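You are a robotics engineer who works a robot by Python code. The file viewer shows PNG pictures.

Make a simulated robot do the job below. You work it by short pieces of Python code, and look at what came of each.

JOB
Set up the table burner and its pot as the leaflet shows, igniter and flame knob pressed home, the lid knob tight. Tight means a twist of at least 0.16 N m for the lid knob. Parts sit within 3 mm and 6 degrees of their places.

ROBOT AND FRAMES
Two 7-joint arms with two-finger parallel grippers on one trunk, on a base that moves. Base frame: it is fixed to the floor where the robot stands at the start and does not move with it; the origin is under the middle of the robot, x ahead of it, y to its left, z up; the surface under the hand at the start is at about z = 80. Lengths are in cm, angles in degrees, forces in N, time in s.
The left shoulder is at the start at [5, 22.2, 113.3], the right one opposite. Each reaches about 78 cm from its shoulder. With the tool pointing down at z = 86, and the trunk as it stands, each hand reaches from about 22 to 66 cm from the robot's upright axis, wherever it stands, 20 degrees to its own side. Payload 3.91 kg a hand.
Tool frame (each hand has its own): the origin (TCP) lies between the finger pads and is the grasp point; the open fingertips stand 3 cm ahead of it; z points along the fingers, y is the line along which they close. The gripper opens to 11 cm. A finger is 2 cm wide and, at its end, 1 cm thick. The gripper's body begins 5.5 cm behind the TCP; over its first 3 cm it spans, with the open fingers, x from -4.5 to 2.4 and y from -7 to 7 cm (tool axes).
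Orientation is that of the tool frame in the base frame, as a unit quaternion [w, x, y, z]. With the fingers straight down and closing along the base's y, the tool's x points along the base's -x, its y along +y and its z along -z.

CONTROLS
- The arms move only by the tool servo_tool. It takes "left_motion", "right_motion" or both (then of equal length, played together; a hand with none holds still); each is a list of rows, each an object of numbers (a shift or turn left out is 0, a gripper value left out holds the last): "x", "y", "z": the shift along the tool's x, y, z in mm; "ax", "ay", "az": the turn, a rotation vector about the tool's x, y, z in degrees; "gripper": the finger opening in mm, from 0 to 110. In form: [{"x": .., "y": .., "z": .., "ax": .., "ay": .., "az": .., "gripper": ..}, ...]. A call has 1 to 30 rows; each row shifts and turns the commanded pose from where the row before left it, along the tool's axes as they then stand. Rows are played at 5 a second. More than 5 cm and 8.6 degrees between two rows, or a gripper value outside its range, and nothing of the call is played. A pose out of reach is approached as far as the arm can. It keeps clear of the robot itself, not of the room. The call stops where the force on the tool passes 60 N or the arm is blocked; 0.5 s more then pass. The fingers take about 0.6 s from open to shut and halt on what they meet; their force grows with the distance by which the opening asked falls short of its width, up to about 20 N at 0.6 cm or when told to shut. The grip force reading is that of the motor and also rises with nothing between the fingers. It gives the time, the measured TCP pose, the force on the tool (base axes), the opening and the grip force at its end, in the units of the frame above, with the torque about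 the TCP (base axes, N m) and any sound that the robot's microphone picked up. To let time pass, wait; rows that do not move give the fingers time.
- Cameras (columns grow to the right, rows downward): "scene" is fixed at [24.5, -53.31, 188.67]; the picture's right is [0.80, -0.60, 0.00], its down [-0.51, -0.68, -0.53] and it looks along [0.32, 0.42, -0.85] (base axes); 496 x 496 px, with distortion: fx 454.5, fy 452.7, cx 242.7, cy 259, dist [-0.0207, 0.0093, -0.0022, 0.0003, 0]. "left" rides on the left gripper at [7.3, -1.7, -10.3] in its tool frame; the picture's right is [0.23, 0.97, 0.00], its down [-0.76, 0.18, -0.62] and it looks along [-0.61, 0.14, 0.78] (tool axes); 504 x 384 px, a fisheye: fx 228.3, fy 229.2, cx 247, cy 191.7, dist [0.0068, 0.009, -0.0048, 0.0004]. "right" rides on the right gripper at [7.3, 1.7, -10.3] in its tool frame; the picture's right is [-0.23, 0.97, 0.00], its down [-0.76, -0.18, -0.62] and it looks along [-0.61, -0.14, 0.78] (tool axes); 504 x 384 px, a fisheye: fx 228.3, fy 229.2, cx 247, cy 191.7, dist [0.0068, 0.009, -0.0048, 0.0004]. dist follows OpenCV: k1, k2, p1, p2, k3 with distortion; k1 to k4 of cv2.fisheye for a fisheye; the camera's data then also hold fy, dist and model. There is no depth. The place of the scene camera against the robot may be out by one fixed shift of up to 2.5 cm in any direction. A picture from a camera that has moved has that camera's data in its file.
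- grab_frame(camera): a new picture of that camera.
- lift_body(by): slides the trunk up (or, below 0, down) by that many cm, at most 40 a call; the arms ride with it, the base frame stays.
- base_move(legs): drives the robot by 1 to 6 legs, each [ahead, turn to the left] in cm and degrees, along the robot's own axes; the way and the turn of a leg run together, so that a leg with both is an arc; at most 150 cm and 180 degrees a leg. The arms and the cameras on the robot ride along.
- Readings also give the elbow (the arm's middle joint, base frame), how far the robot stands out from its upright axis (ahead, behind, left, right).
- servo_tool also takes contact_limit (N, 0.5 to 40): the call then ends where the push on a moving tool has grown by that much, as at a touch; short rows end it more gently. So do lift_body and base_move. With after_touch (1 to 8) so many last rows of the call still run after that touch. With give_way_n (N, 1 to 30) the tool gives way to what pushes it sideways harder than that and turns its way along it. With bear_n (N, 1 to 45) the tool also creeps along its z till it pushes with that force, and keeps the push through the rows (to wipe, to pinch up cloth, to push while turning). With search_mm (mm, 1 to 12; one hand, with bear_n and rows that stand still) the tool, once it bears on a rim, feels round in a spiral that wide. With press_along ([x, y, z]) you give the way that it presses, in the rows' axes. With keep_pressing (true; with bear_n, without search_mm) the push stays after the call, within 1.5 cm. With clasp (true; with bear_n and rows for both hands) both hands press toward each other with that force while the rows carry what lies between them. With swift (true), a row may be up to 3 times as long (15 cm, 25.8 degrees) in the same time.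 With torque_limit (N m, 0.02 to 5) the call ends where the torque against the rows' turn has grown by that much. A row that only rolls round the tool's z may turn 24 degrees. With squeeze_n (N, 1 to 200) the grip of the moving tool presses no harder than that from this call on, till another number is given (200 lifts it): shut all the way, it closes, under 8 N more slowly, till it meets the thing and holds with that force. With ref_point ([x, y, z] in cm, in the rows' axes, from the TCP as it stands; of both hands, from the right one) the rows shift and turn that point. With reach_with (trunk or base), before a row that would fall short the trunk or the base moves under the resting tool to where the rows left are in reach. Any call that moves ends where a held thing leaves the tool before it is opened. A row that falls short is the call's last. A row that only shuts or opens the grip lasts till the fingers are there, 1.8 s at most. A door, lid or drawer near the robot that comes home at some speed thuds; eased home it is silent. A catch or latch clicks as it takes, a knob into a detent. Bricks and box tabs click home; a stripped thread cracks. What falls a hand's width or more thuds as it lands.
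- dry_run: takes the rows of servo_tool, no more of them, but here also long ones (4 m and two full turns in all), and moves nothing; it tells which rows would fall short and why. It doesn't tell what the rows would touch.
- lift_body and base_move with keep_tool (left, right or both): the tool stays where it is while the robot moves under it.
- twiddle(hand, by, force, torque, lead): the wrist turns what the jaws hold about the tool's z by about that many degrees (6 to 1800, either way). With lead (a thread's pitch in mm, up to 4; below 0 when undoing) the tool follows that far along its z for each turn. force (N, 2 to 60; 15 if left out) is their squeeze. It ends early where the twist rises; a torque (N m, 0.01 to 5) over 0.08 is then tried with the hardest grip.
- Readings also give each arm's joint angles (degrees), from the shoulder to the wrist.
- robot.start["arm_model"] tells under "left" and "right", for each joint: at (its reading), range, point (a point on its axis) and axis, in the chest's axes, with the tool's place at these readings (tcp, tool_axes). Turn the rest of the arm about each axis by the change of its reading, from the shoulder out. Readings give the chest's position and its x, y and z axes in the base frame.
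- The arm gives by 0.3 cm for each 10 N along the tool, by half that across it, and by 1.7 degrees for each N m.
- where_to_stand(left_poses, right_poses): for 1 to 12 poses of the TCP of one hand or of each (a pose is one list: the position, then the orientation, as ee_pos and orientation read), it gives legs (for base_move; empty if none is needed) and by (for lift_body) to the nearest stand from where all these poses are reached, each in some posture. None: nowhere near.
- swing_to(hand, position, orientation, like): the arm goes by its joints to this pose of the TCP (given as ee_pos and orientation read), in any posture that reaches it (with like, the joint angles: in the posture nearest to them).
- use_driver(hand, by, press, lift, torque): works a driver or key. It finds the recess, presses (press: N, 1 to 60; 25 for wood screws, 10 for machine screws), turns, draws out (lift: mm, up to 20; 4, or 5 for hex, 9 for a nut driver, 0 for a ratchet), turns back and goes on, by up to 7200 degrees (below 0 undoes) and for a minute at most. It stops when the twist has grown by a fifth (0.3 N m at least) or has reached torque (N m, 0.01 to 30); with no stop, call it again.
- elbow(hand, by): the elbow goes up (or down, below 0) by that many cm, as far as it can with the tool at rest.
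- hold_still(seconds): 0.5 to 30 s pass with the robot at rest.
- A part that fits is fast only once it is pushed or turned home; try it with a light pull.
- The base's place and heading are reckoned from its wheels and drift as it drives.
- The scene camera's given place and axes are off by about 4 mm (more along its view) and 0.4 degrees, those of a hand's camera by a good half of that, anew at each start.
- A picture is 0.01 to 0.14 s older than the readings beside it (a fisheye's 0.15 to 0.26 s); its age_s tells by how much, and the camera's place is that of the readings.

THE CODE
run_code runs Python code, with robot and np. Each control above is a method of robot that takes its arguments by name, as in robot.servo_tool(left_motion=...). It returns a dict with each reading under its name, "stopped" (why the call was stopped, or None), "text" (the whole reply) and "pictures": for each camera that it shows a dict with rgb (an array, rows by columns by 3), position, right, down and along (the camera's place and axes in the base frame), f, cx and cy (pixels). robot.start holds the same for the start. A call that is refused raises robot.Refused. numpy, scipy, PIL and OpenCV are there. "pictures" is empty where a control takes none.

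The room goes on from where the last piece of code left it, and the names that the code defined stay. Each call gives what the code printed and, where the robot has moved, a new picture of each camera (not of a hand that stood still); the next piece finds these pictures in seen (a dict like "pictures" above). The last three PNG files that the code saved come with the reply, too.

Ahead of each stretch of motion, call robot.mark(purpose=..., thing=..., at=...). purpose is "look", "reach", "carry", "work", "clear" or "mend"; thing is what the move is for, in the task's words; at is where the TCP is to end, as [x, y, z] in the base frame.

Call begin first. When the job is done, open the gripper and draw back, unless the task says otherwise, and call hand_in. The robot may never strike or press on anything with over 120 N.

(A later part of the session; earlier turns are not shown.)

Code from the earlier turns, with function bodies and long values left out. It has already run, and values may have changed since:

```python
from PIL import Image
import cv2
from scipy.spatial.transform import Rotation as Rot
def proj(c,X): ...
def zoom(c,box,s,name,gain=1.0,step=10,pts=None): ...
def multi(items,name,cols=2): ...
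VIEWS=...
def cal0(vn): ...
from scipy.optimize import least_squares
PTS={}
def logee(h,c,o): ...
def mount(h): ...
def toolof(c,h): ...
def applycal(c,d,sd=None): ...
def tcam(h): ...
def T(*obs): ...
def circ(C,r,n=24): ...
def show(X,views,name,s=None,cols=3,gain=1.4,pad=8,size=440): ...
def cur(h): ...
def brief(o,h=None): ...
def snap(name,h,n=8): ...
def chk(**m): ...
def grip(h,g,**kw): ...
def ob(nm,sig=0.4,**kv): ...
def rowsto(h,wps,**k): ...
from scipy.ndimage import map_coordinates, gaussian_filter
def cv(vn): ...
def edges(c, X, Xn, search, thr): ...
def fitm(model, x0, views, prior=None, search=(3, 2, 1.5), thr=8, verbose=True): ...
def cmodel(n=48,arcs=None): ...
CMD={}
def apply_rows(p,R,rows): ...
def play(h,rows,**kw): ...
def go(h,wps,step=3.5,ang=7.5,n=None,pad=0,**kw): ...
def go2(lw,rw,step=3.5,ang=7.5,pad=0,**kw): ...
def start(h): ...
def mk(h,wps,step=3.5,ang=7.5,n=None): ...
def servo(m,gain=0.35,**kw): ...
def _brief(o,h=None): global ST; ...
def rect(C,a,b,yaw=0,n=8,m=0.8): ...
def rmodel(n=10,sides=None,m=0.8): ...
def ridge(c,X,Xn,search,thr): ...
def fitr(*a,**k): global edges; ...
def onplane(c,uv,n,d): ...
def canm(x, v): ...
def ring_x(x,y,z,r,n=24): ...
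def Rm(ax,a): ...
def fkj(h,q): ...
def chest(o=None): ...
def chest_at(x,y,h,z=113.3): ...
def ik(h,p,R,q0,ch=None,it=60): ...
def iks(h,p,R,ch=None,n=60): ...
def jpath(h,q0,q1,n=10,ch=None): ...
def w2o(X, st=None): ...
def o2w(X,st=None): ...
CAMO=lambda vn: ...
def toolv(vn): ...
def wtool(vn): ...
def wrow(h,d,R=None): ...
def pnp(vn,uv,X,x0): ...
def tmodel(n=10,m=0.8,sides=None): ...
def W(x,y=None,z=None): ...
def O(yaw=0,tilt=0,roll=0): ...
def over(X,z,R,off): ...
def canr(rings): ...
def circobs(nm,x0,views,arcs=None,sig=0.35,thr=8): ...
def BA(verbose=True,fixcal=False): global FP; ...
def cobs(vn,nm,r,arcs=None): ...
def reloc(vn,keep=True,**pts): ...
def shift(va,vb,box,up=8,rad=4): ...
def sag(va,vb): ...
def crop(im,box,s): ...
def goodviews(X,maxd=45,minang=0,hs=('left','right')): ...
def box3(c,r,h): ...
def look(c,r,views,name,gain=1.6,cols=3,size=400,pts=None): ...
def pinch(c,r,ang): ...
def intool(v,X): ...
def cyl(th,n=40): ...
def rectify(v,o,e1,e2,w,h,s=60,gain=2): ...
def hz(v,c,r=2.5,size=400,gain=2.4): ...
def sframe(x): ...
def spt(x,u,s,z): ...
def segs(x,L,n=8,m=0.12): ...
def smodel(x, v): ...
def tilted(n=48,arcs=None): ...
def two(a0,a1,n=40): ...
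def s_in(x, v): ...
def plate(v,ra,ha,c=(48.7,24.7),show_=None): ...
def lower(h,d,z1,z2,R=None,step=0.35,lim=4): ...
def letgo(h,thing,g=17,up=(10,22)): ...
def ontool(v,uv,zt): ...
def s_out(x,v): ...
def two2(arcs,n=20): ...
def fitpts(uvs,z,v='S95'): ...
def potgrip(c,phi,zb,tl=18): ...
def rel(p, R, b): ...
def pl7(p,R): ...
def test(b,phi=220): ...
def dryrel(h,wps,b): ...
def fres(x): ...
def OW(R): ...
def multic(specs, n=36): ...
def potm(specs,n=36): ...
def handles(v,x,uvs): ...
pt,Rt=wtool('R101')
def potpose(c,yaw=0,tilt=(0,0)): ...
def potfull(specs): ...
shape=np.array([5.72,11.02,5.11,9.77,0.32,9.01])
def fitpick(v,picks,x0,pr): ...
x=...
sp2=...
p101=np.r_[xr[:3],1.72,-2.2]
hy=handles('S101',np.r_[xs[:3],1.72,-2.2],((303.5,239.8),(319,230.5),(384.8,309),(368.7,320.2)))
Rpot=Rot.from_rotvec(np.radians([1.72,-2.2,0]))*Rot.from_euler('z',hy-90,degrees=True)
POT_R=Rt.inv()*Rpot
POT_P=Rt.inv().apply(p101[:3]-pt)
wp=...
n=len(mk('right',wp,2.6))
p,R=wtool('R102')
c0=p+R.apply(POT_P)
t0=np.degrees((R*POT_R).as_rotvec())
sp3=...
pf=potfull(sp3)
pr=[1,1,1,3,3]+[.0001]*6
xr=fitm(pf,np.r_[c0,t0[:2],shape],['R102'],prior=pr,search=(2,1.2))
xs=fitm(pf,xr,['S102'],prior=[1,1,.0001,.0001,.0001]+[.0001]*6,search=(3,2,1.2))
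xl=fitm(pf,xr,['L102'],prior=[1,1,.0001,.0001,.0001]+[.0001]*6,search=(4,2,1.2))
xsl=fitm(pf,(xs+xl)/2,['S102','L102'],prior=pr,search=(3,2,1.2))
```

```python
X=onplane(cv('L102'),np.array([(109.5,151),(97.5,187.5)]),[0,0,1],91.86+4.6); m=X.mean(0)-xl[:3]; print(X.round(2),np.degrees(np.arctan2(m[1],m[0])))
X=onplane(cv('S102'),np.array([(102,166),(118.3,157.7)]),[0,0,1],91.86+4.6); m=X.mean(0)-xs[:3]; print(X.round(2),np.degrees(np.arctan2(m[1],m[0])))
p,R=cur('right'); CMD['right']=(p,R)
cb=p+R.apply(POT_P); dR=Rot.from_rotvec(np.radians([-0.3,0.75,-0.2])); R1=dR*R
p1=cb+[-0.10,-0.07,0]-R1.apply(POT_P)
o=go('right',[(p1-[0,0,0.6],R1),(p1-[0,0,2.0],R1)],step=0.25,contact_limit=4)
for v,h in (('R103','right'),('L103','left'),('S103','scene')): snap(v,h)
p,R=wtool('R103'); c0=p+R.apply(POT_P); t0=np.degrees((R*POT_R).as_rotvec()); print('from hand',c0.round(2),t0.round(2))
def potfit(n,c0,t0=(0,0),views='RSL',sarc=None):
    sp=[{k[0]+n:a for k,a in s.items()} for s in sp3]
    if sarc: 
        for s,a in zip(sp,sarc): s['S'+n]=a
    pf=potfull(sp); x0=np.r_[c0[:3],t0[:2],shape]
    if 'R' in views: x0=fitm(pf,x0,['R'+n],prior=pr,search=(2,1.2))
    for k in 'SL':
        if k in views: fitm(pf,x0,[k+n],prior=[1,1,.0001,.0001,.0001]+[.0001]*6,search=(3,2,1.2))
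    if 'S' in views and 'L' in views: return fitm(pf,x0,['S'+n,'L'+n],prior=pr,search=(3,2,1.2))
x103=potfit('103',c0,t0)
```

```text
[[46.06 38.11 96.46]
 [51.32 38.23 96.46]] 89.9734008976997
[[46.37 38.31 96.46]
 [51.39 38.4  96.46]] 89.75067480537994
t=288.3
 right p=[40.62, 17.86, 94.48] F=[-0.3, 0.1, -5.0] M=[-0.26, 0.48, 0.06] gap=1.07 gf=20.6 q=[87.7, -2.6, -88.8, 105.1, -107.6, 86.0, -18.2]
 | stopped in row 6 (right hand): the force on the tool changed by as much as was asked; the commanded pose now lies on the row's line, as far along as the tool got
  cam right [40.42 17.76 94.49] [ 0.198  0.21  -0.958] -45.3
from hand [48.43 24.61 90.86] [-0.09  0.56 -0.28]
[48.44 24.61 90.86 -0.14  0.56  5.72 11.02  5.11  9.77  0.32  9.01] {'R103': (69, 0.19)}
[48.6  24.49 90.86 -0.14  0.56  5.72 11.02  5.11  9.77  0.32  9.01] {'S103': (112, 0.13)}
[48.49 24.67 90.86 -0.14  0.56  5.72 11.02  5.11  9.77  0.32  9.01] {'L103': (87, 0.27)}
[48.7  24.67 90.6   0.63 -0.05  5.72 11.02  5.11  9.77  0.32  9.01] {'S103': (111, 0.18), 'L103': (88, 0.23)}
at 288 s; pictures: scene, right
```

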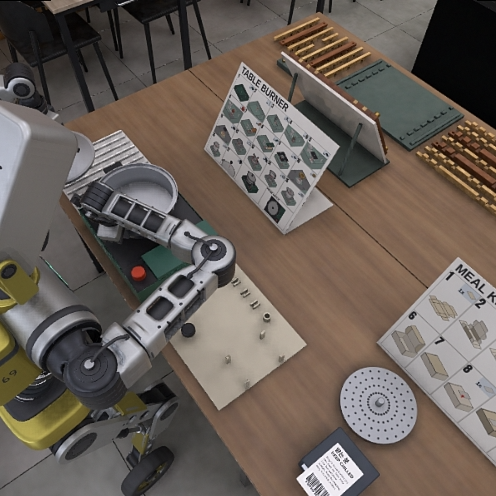

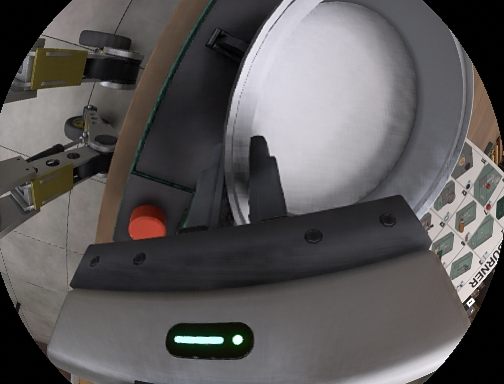

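```python
o=play('right',[wrow('right',[0.03,0.08,-0.08])]+[wrow('right',[0,0,-0.1])]*2+[dict(x=0.0)]*3)
print(o['text'][:600])
for v,h in (('R104','right'),('L104','left'),('S104','scene')): snap(v,h)
p,R=wtool('R104'); c0=p+R.apply(POT_P); t0=np.degrees((R*POT_R).as_rotvec()); print('from hand',c0.round(2),t0.round(2))
x104=potfit('104',c0,t0)
```

```text
t=289.6
 right p=[40.64, 17.89, 94.44] F=[-0.6, 0.7, 2.3] M=[-0.14, 0.32, 0.07] gap=1.06 gf=19.8 q=[87.6, -2.5, -89.0, 105.3, -108.2, 85.8, -18.2]
  cam right [40.61 17.95 94.54] [ 0.203  0.217 -0.955] -45.1
   err vs cmd [0.16 0.11 0.33] [ 0.39 -0.38  0.19]
time_s: 289.6
left_ee_pos: [36.65, 47.0, 103.08]
left_orientation: [0.001, -0.227, 0.974, 0.001]
left_contact_force: [-0.3, 0.1, -2.5]
left_mean force: [0.08, 0.48, -2.15]
left_moment: [-0.02, -0.04, -0.03]
left_finger_gap: 0.53
left_gripper_force: 20.1
left_joint angles: [90.9, 89.9, -72.9, 114.3, 97.5, -106.4, 43.1]
left_elbow: [9.51, 52.78, 113.43]
right_ee_pos: [40.64, 17.89, 94.44]
right_orientation: [0.053, 0.378, 0.914, 0.14]
right_contact_force: [-0.6, 0.7, 2.3]
right_mean force: [-0.89, 0.02, 2.11]
right_moment: [-0.14, 0.32, 0.07]
right_finger_gap: 1.06
right_gripper_force: 19.8
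righ
from hand [48.63 24.85 91.01] [ 0.3   0.18 -0.09]
[48.63 24.87 91.    0.3   0.14  5.72 11.02  5.11  9.77  0.32  9.01] {'R104': (66, 0.2)}
[48.59 24.47 91.    0.3   0.14  5.72 11.02  5.11  9.77  0.32  9.01] {'S104': (112, 0.19)}
[48.4  24.8  91.    0.3   0.14  5.72 11.02  5.11  9.77  0.32  9.01] {'L104': (86, 0.22)}
[48.72 24.73 90.67  0.77 -0.45  5.72 11.02  5.11  9.77  0.32  9.01] {'S104': (111, 0.18), 'L104': (87, 0.18)}
at 290 s; pictures: scene
```

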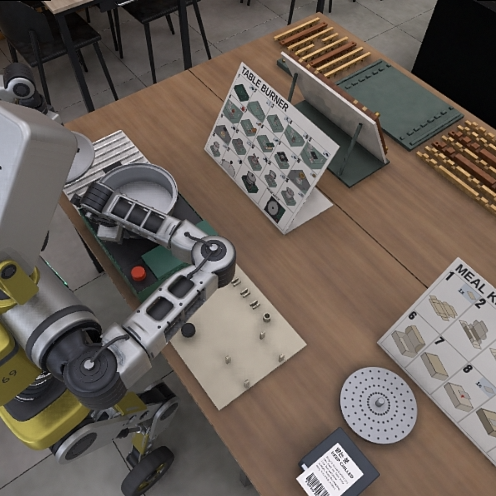

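```python
CMD['right']=cur('right'); p,R=start('right')
robot.mark(purpose='clear',thing='pot',at=(p-7.5*R.apply([0,0,1])).tolist())
o=play('right',[dict(gripper=15),dict(gripper=22),dict(gripper=29),dict(z=-5.0),dict(z=-15),dict(z=-25),dict(z=-30),dict(x=0.0)])
for v,h in (('R105','right'),('L105','left'),('S105','scene')): snap(v,h)
sp=[{'R105':[(-20,110),(150,250)],'S105':[(-45,70),(108,140)],'L105':[(0,185)]},{'R105':[(-45,100)],'S105':[(-40,135)],'L105':[(0,90)]},{'R105':[(-50,110)],'S105':[(-20,125)],'L105':[(-40,60)]}]
pf=potfull(sp)
for v in ('R105','S105','L105'): xv=fitm(pf,np.r_[48.66,24.72,90.55,0,0,shape],[v],prior=[1,1,.0001,.0001,.0001]+[.0001]*6,search=(4,2,1.2))
x105=fitm(pf,np.r_[48.66,24.72,90.55,0,0,shape],['R105','S105','L105'],prior=pr,search=(3,2,1.2))
zoom(cv('R105'),(130,0,450,240),3.3,'a.png',step=20,gain=1.3,pts=proj(cv('R105'),np.vstack([pf(x105,'R105')[0],[PTS['FR'],[38.45,8.2,89.2],[36.85,23.95,87.93],[36.85,25.5,87.93]]])))
```

```text
t=292.8
 right p=[39.18, 16.3, 101.27] F=[-0.3, -0.1, 0.0] M=[-0.01, -0.03, -0.04] gap=2.86 gf=0.1 q=[94.1, -1.4, -80.5, 109.0, -99.2, 92.4, -16.5]
  cam right [ 39.21  16.17 101.3 ] [ 0.2    0.212 -0.957] -45.1
   err vs cmd [ 0.12 -0.15 -0.41] [-0.31  0.19 -0.08]
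[48.77 24.76 90.55  0.   -0.    5.72 11.02  5.11  9.77  0.32  9.01] {'R105': (110, 0.41)}
[48.72 24.61 90.55  0.   -0.    5.72 11.02  5.11  9.77  0.32  9.01] {'S105': (103, 0.22)}
[48.77 24.52 90.55  0.   -0.    5.72 11.02  5.11  9.77  0.32  9.01] {'L105': (86, 0.18)}
[48.67 24.62 90.63  0.6  -0.06  5.72 11.02  5.11  9.77  0.32  9.01] {'R105': (115, 0.47), 'S105': (105, 0.19), 'L105': (85, 0.25)}
at 293 s; pictures: scene, right, a.png
```

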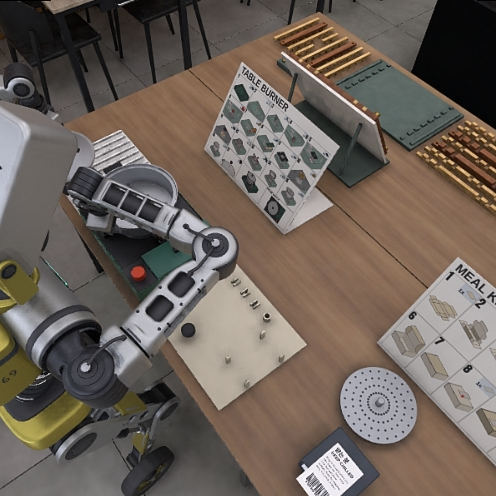

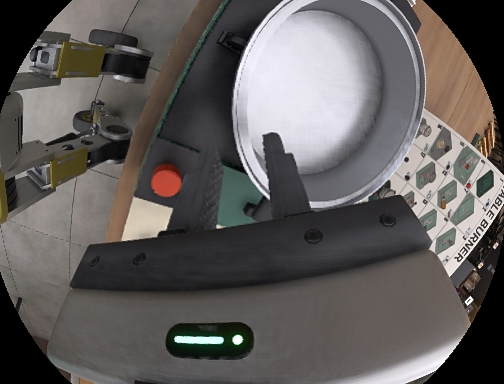

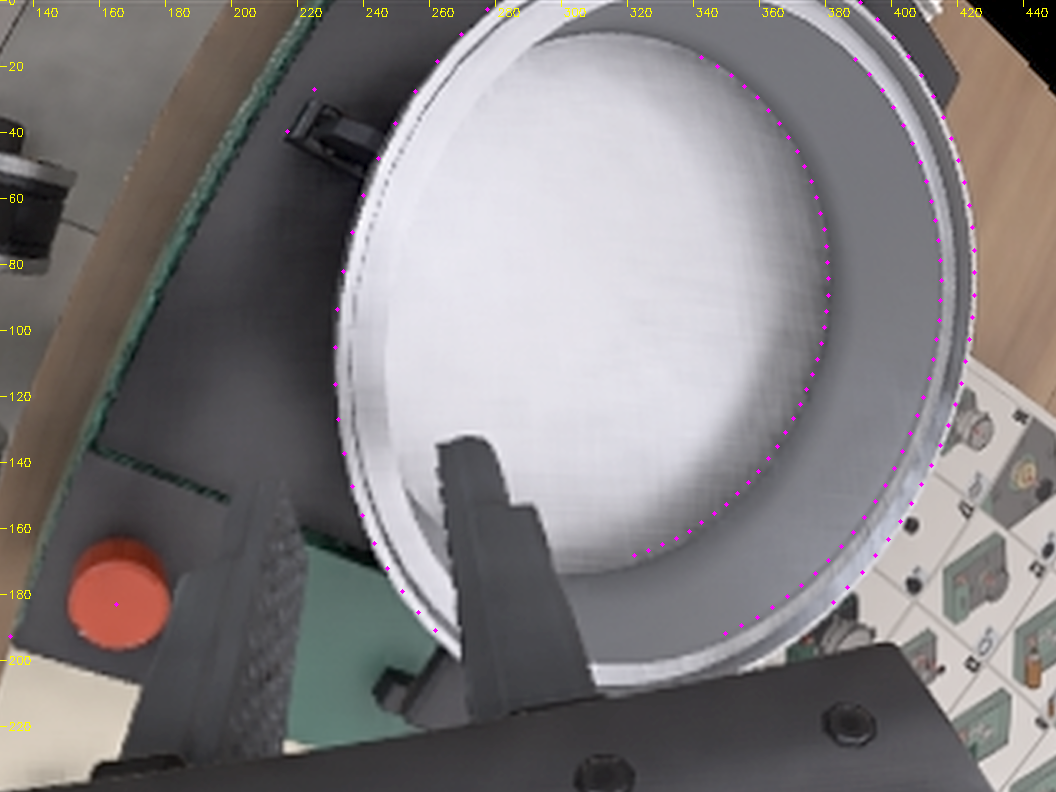

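```python
def samepose(new,ref):
    c=dict(VIEWS[ref][0]); c['rgb']=VIEWS[new][0]['rgb']; VIEWS[new+'x']=(c,VIEWS[ref][1],VIEWS[ref][2])
samepose('L105','L97')
for box in ((455,175,500,240),(0,200,60,260),(115,0,150,25)):
    x0,y0,x1,y1=box; g=lambda v:cv2.cvtColor(VIEWS[v][0]['rgb'],cv2.COLOR_RGB2GRAY)[y0:y1,x0:x1].astype(np.float32)
    print('image shift',np.round(cv2.phaseCorrelate(g('L97'),g('L105'))[0],2))
print('refs, L97+S97')
wrj=fitm(two2([(10,75),(105,165),(195,255)]),[48.7,24.65,88.8,7.08,7.5],['S97','L97'],prior=[1,1,1,0.3,0.3],search=(1.2,1))
yrj=fitm(cmodel(arcs={'S97':(170,330),'L97':(60,190)}),[48.62,24.8,88.25,3.37],['S97','L97'],prior=[1,1,1,0.001],search=(1.2,1))
kj=fitm(cyl(0.6),[48.62,24.8,88.85,2.89],['S97','L97'],prior=[1,1,1,0.001],search=(1.2,1))
hjj=fitm(cmodel(arcs={'S97':(160,320),'L97':(70,190)}),[48.6,24.72,86.75,4.94],['S97','L97'],prior=[1,1,1,0.001],search=(1.2,1))
for s in sp: s['L105x']=s['L105']
pf=potfull(sp)
print('pot')
a=fitm(pf,np.r_[48.66,24.72,90.55,0,0,shape],['S105','L105x'],prior=[1,1,1,.0001,.0001]+[.0001]*6,search=(3,2,1.2))
a=fitm(pf,a,['S105','L105x'],prior=[1,1,1,.0001,.0001,.0001]+[.3]*5,search=(2,1.2))
b=fitm(pf,np.r_[48.66,24.6,90.7,0,0,shape],['R105'],prior=[1,1,1,.0001,.0001]+[.0001]*6,search=(5,3,2,1.2))
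b=fitm(pf,b,['R105'],prior=[1,1,1,2,2]+[.0001]*6,search=(2,1.2))
zoom(cv('R105'),(220,0,450,220),4.5,'a.png',step=20,gain=1.0,pts=proj(cv('R105'),pf(b,'R105')[0]))
multi([(cv('R105'),(208,20,240,52),12,2.2,None),(cv('R105'),(122,178,154,210),12,1.6,None),(cv('R105'),(145,160,185,200),9.6,1,None)],'b.png',cols=3)
```

```text
image shift [0.54 0.09]
image shift [-0.08  0.03]
image shift [0.48 1.7 ]
refs, L97+S97
[48.75 24.62 88.75  7.08  7.52] {'S97': (120, 0.15), 'L97': (113, 0.12)}
[48.65 24.85 88.21  3.37] {'S97': (44, 0.13), 'L97': (48, 0.13)}
[48.64 24.79 88.95  2.89] {'S97': (35, 0.18), 'L97': (36, 0.23)}
[48.62 24.67 86.73  4.94] {'S97': (41, 0.17), 'L97': (40, 0.11)}
pot
[48.7  24.53 90.63  0.    0.    5.72 11.02  5.11  9.77  0.32  9.01] {'S105': (103, 0.24), 'L105x': (87, 0.18)}
[48.79 24.57 90.46  0.    0.    5.72 10.92  5.29  9.67  0.32  9.07] {'S105': (109, 0.31), 'L105x': (85, 0.18)}
[48.67 24.48 90.84  0.    0.    5.72 11.02  5.11  9.77  0.32  9.01] {'R105': (116, 0.15)}
[48.65 24.47 90.87  0.07  0.19  5.72 11.02  5.11  9.77  0.32  9.01] {'R105': (118, 0.17)}
at 293 s; pictures: a.png, b.png
```

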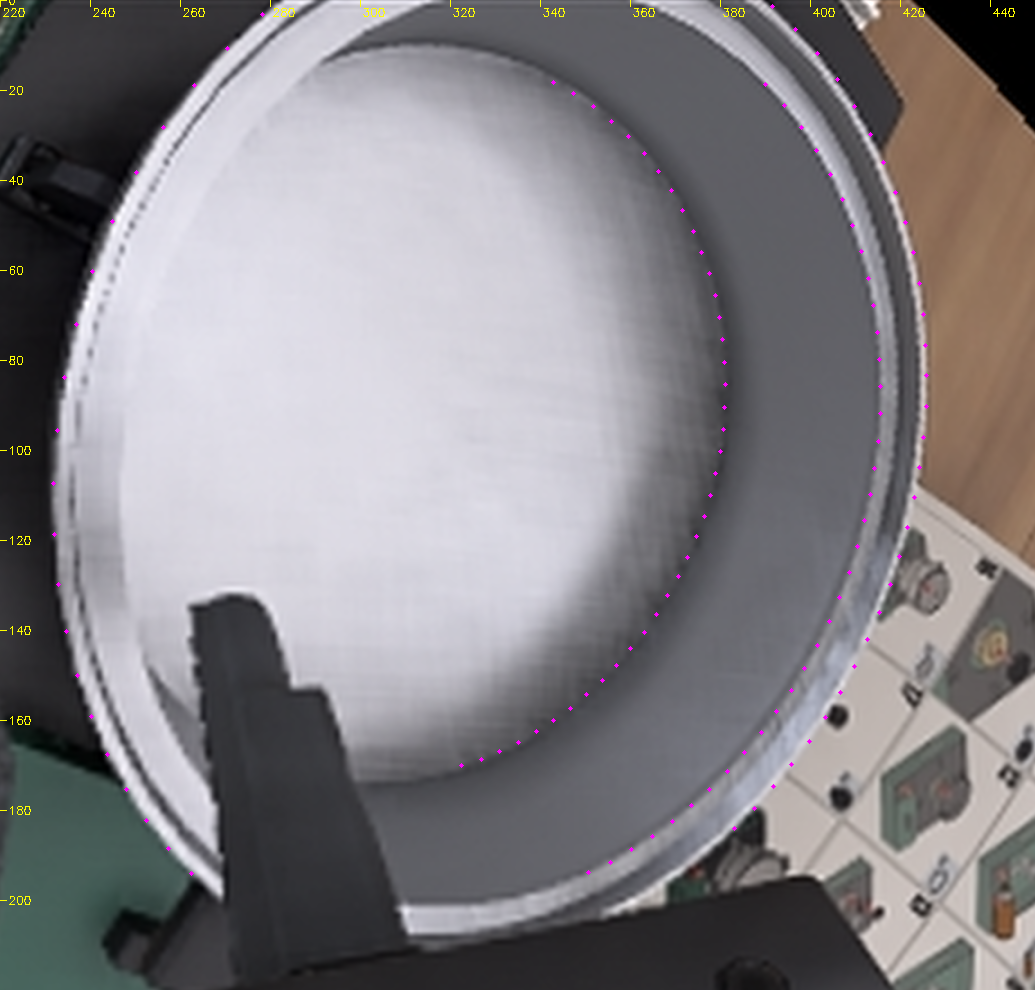

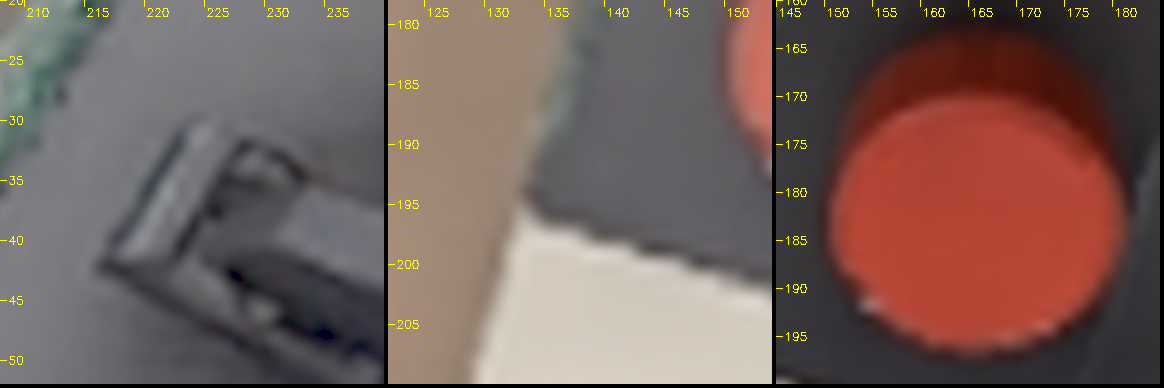

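```python
def top(v,z,box=(33,1,64,40),s=28,gain=2.0):
    x0,y0,x1,y1=box
    j,i=np.meshgrid(np.arange(int((x1-x0)*s)),np.arange(int((y1-y0)*s)))
    X=np.stack([x0+j/s,y1-i/s,0*j+z],-1)
    uv=proj(cv(v),X.reshape(-1,3)).reshape(*j.shape,2).astype(np.float32)
    im=cv2.remap(cv(v)['rgb'],uv[...,0],uv[...,1],cv2.INTER_LANCZOS4); return np.ascontiguousarray((255*(im/255.)**(1/gain)).astype(np.uint8))
def wallprof(v,axis,c,span,z=86.95,w=1.0):
    s=np.arange(c-w,c+w,0.02); t=np.linspace(*span,40); S_,T_=np.meshgrid(s,t)
    X=np.stack([S_,T_,0*S_+z] if axis=='x' else [T_,S_,0*S_+z],-1); uv=proj(cv(v),X.reshape(-1,3))
    im=cv(v)['rgb'].astype(float); P=np.stack([map_coordinates(im[...,k],[uv[:,1],uv[:,0]],order=3,mode='nearest') for k in range(3)],-1).reshape(*S_.shape,3).mean(0)
    return s,P
import PIL.ImageDraw as ID
def plotprof(items,name):
    Wd,Hd=500,220; out=Image.new('RGB',(2*Wd,Hd*((len(items)+1)//2)),'white'); d=ID.Draw(out)
    for k,(lab,s,P) in enumerate(items):
        ox,oy=(k%2)*Wd,(k//2)*Hd; f=lambda x:ox+(x-s[0])/(s[-1]-s[0])*(Wd-10)
        for x in np.arange(np.ceil(s[0]*5)/5,s[-1],0.2): d.line([(f(x),oy+15),(f(x),oy+Hd-5)],fill=(220,220,220)); d.text((f(x)-10,oy+Hd-14),'%.1f'%x,fill='black')
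        for ch,col in enumerate(('red','green','blue')): d.line([(f(x),oy+Hd-15-P[i,ch]/180*(Hd-30)) for i,x in enumerate(s)],fill=col)
        d.text((ox+5,oy+2),lab,fill='black')
    out.save(name)
it=[]
for v,sp_ in (('R85',(15,22)),('R86',(15,22)),('R89',(28,35)),('R90',(28,35))):
    it+=[(v+' front',*wallprof(v,'x',35.7,sp_)),(v+' back',*wallprof(v,'x',61.4,sp_))]
plotprof(it,'a.png')
```

```text
at 293 s; pictures: a.png
```

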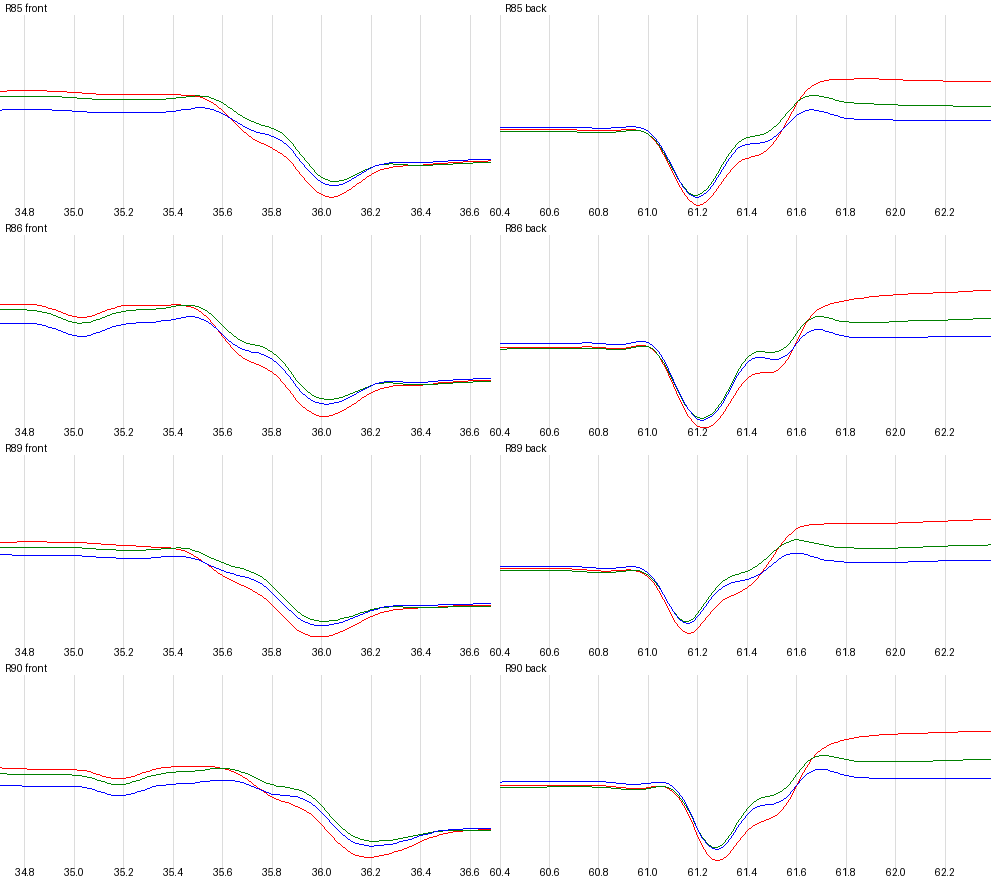

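```python
look([66,-50.74,82.5],12,['R2','R3','R72','R76','R98','S105'],'a.png',gain=1.2)
print(T(('S105',(381.2,400.3)),('R2',(74,208))))
```

```text
(array([ 66.  , -50.83,  83.01]), [0.6, 0.6])
at 293 s; pictures: a.png
```

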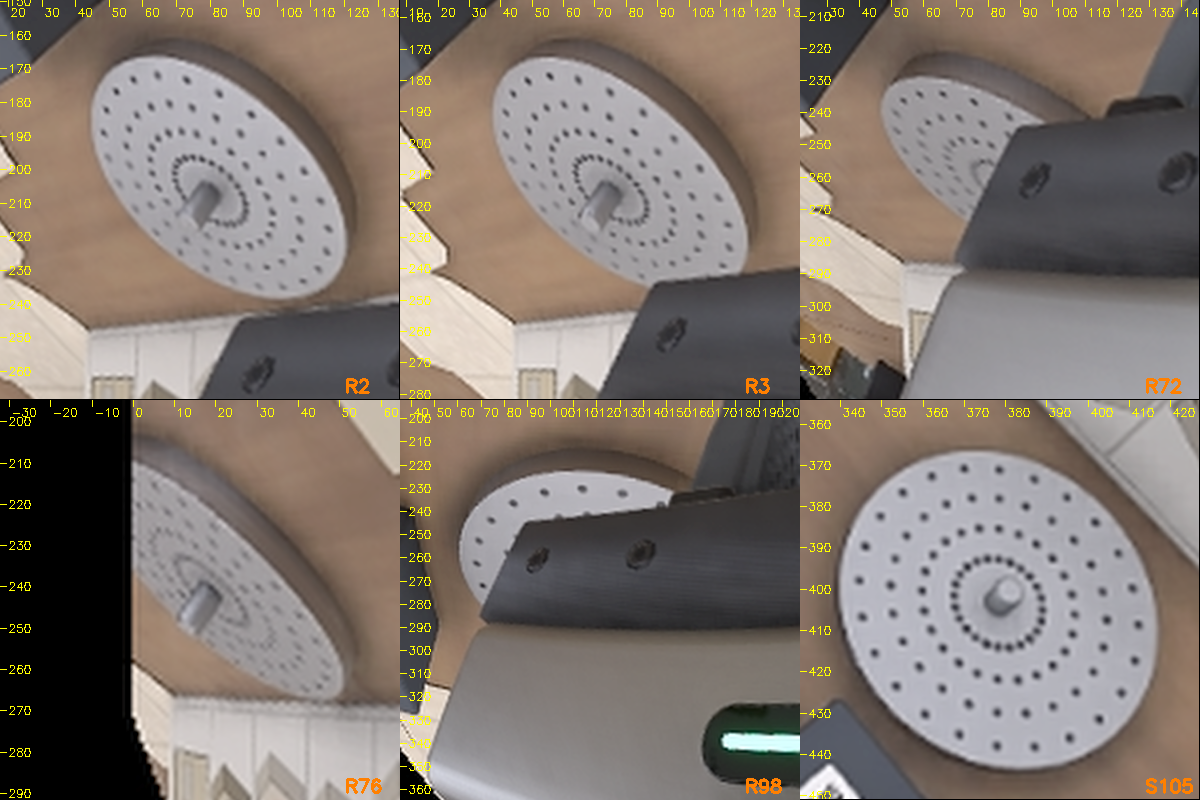

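```python
stm=fitm(cmodel(),[66,-50.74,81.8,8.74],['S105','R2','R3'],prior=[1,1,1,1],search=(3,2,1.2))
print(T(('S105',(381.2,400.3)),('R2',(74.3,215.5)),('R3',(68.3,225.5)),('R76',(13,248.3))))
robot.mark(purpose='reach',thing='steamer plate',at=W(stm[0],stm[1],85.2).tolist())
wp=[(W(42,10,103),O(-45,0,10)),(W(61,-40,97),O(-45),32),(W(stm[0],stm[1],92),O(-45),32),(W(stm[0],stm[1],89.5),O(-45),32)]
print(len(mk('right',wp,3.6)))
o=go('right',wp,step=3.6,pad=1)
for v,h in (('R106','right'),('L106','left'),('S106','scene')): snap(v,h)
print(wtool('R106')[0])
s106=fitm(cmodel(arcs={'R106':(40,240)}),stm,['R106'],prior=[1,1,1,0.001],search=(4,2,1.2))
zoom(cv('S106'),(80,150,220,290),7.5,'a.png',gain=1.4)
zoom(cv('R106'),(205,95,285,175),10,'b.png',gain=1.0,step=5,pts=proj(cv('R106'),[s106[:3],s106[:3]+[0,0,2.5]]))
```

```text
[ 66.18 -50.72  81.52   8.76] {'S105': (48, 0.11), 'R2': (48, 0.14), 'R3': (41, 0.12)}
(array([ 66.22, -50.76,  83.94]), [0.05, 0.08, 0.09, 0.18])
22
t=297.5
 right p=[65.56, -51.02, 89.56] F=[-0.3, 0.4, 0.0] M=[0.05, -0.02, 0.01] gap=3.19 gf=0.0 q=[76.9, 63.0, -75.6, 44.5, -96.3, 87.7, -145.8]
  cam right [ 65.51 -50.87  89.56] [-0.002 -0.003 -1.   ] -44.7
   err vs cmd [-0.29  0.04  0.06] [-0.17  0.11  0.08]
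[ 65.89252633 -50.67609204  89.56062648]
[ 66.23 -50.66  81.2    8.76] {'R106': (48, 0.12)}
at 298 s; pictures: scene, right, a.png, b.png
```

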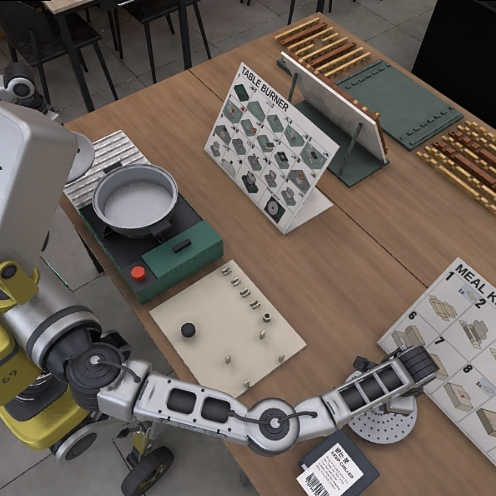

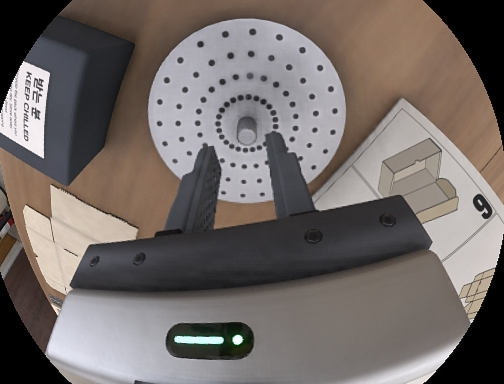

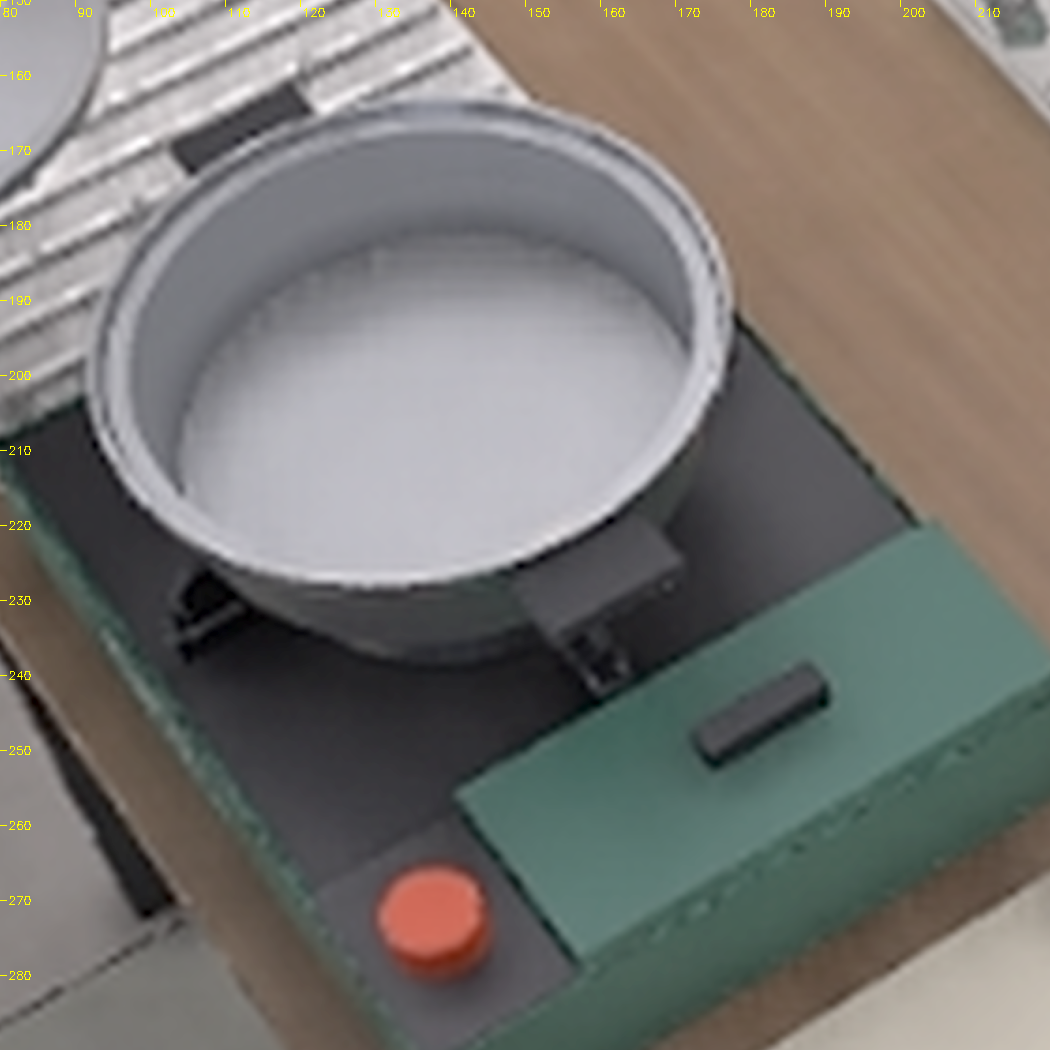

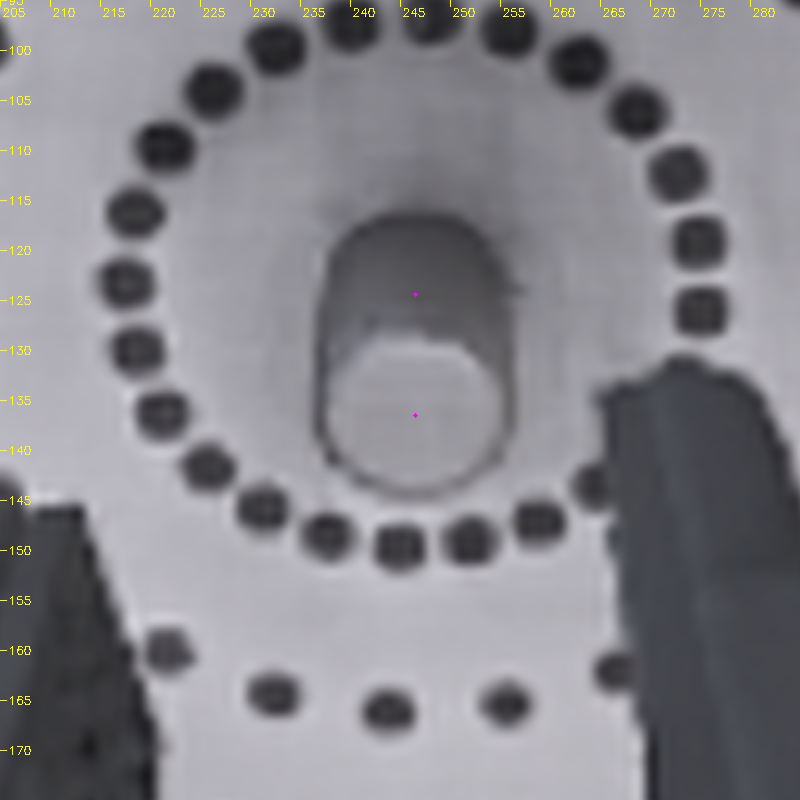

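```python
pw,_=wtool('R106'); pc,_=cur('right'); CMD['right']=(pc,start('right')[1])
t=pc+np.r_[s106[:2],84.85]-pw
o=go('right',[(t,O(-45),28)],step=1.6,pad=1)
snap('R107','right')
s107=fitm(cmodel(arcs={'R107':(50,220)}),s106,['R107'],prior=[1,1,1,0.001],search=(4,2,1.2)); print(intool('R107',s107))
samepose('L106','L97')
sp=[{'S106':[(-70,70),(108,255)],'L106x':[(0,185)]},{'S106':[(-30,150)],'L106x':[(0,90)]},{'S106':[(-10,140)],'L106x':[(-40,60)]}]
pf=potfull(sp)
a=fitm(pf,np.r_[48.7,24.55,90.6,0,0,shape],['S106','L106x'],prior=[1,1,1,.0001,.0001]+[.0001]*6,search=(3,2,1.2))
a2=fitm(pf,a,['S106','L106x'],prior=[1,1,1,.0001,.0001,.0001]+[.3]*5,search=(2,1.2))
print(handles('S106',a,((103,169.5),(119,161.5),(171.5,224.5),(153.5,233.5))))
multi([(cv('S106'),(85,152,185,245),6.5,1.2,proj(cv('S106'),pf(a2,'S106')[0])),(cv('L106x'),(0,15,120,205),4,1.0,proj(cv('L106x'),pf(a2,'L106x')[0]))],'a.png')
```

```text
t=298.5
 right p=[65.91, -50.87, 85.1] F=[0.5, 0.3, 0.5] M=[0.01, 0.02, 0.03] gap=2.79 gf=0.0 q=[71.9, 59.3, -75.7, 38.6, -94.9, 82.1, -148.2]
  cam right [ 65.95 -50.83  85.  ] [-0.001 -0.005 -1.   ] -44.7
   err vs cmd [0.1  0.03 0.15] [-0.26  0.08  0.14]
[ 66.25 -50.69  81.4    8.76] {'R107': (48, 0.09)}
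[ 0.02601591 -0.08555975  3.60412758]
[48.64 24.55 90.67  0.    0.    5.72 11.02  5.11  9.77  0.32  9.01] {'S106': (152, 0.17), 'L106x': (86, 0.17)}
[48.64 24.55 90.66  0.    0.    5.72 11.01  5.14  9.76  0.13  9.19] {'S106': (153, 0.17), 'L106x': (87, 0.15)}
[[ -2.37  13.68   4.55]
 [  2.57  13.71   4.55]
 [  2.75 -13.27   4.55]
 [ -2.29 -12.96   4.55]] [0.16 0.29 4.55]
90.26839114651837
at 299 s; pictures: scene, right, a.png
```

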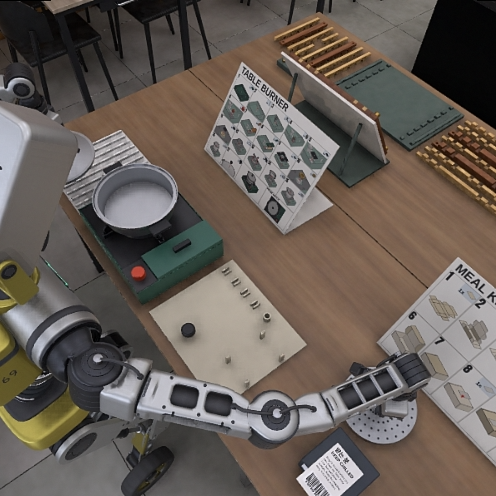

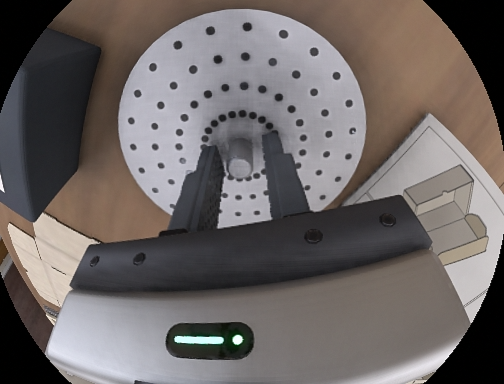

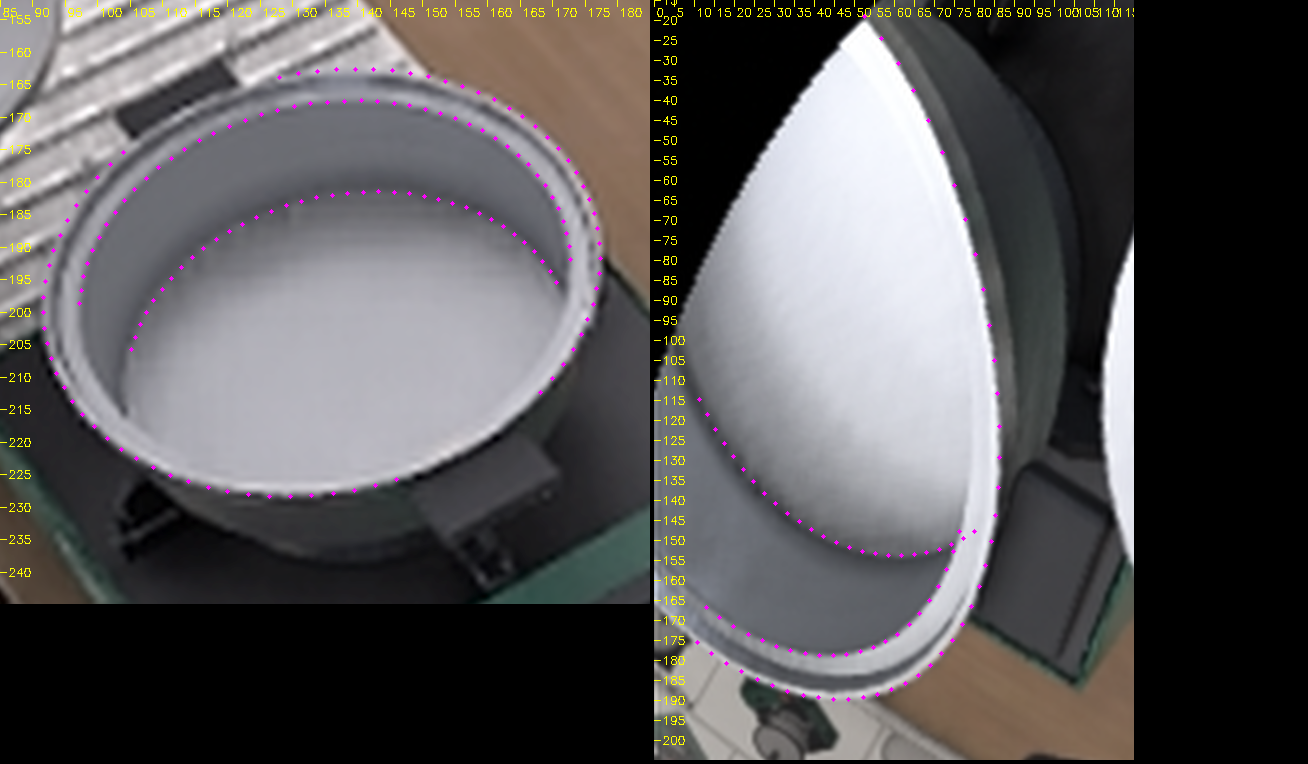

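```python
CMD['right']=cur('right')
o=play('right',[dict(y=-0.8,z=1.5,gripper=22),dict(gripper=0)])
robot.mark(purpose='carry',thing='steamer plate',at=W(48.62,24.65,96).tolist())
pr_=start('right')[0]
wp=[(pr_+[0,0,6],O(-45)),(W(64.5,-44,99),O(-44)),(W(56,-8,105),O(-25)),(W(49.6,21.5,104.8),O(-10)),(W(48.62,24.65,102.5),O(-10))]
print(len(mk('right',wp,3.4)))
o=go('right',wp,step=3.4,pad=1)
for v,h in (('R108','right'),('L108','left'),('S108','scene')): snap(v,h)
p,R=wtool('R108'); print(p)
s108=fitm(tilted(arcs={'R108':(85,255)}),np.r_[p+R.apply([0,0,3.45]),8.76,0,0],['R108'],prior=[1,1,1,0.001,2,2],search=(4,2,1.2)); print(intool('R108',s108))
zoom(cv('R108'),(80,0,410,245),3.2,'a.png',gain=1.2,step=20)
```

```text
t=299.2
 right p=[65.9, -50.95, 84.91] F=[-1.4, 0.7, 0.2] M=[0.03, 0.01, -0.04] gap=1.5 gf=19.9 q=[71.7, 59.4, -75.6, 38.6, -94.8, 81.9, -148.2]
  cam right [ 65.84 -50.84  84.97] [-0.002 -0.005 -1.   ] -44.6
   err vs cmd [-0.05  0.04  0.11] [-0.02  0.01  0.01]
29
t=305.6
 right p=[48.57, 24.46, 102.35] F=[-0.3, -1.1, -1.7] M=[0.03, -0.01, 0.03] gap=1.5 gf=19.6 q=[100.8, -22.2, -86.1, 51.3, -82.0, 96.0, -87.1]
  cam right [ 48.57  24.53 102.45] [ 0. -0. -1.] -10.0
   err vs cmd [ 0.6   0.14 -0.05] [-0.   -0.   -0.21]
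[ 49.22049542  24.78351174 102.45072681]
[49.21 24.81 99.26  8.76  0.31 -0.04] {'R108': (48, 0.15)}
[0.01774075 0.02146735 3.18574997]
at 306 s; pictures: scene, right, a.png
```

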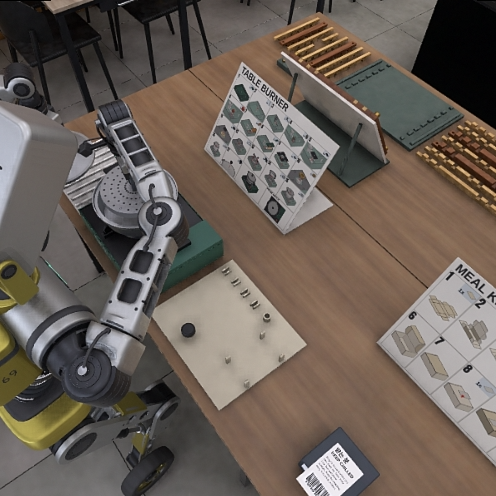

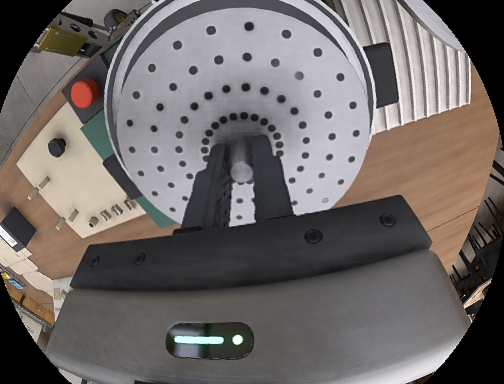

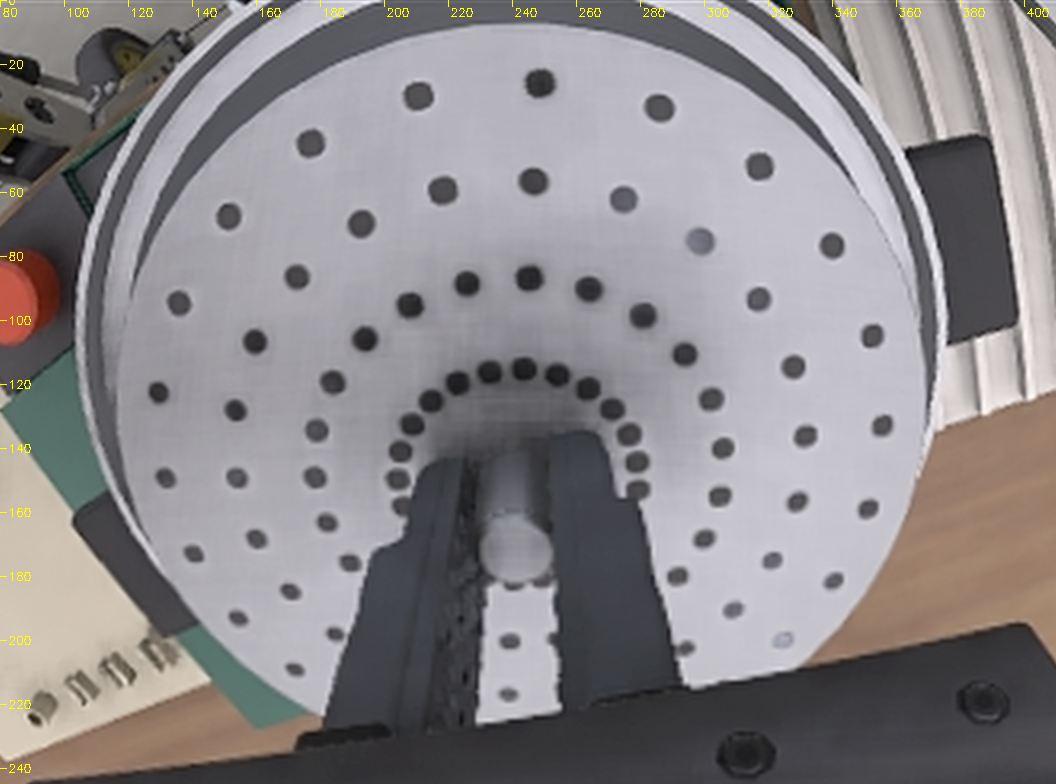

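```python
sp=[{'R108':[(70,150),(195,262)]},{'R108':[(115,160),(180,230)]},{}]
pf=potfull(sp)
b=fitm(pf,np.r_[48.64,24.55,90.65,0,0,shape],['R108'],prior=[1,1,1,.0001,.0001]+[.0001]*6,search=(5,3,2,1.2))
b2=fitm(pf,np.r_[b[:2],90.65,0,0,shape],['R108'],prior=[1,1,.0001,.0001,.0001]+[.0001]*6,search=(3,2,1.2))
zoom(cv('R108'),(80,0,410,245),3.2,'a.png',gain=1.2,step=20,pts=proj(cv('R108'),np.vstack([pf(b,'R108')[0],tilted()(s108,'')[0]])))
samepose('L108','L97')
zoom(cv('L108'),(0,0,150,200),5,'b.png',gain=1.0)
```

```text
[48.67 24.64 90.77  0.   -0.    5.72 11.02  5.11  9.77  0.32  9.01] {'R108': (46, 0.16)}
[48.61 24.65 90.65 -0.    0.    5.72 11.02  5.11  9.77  0.32  9.01] {'R108': (45, 0.27)}
at 306 s; pictures: a.png, b.png
```

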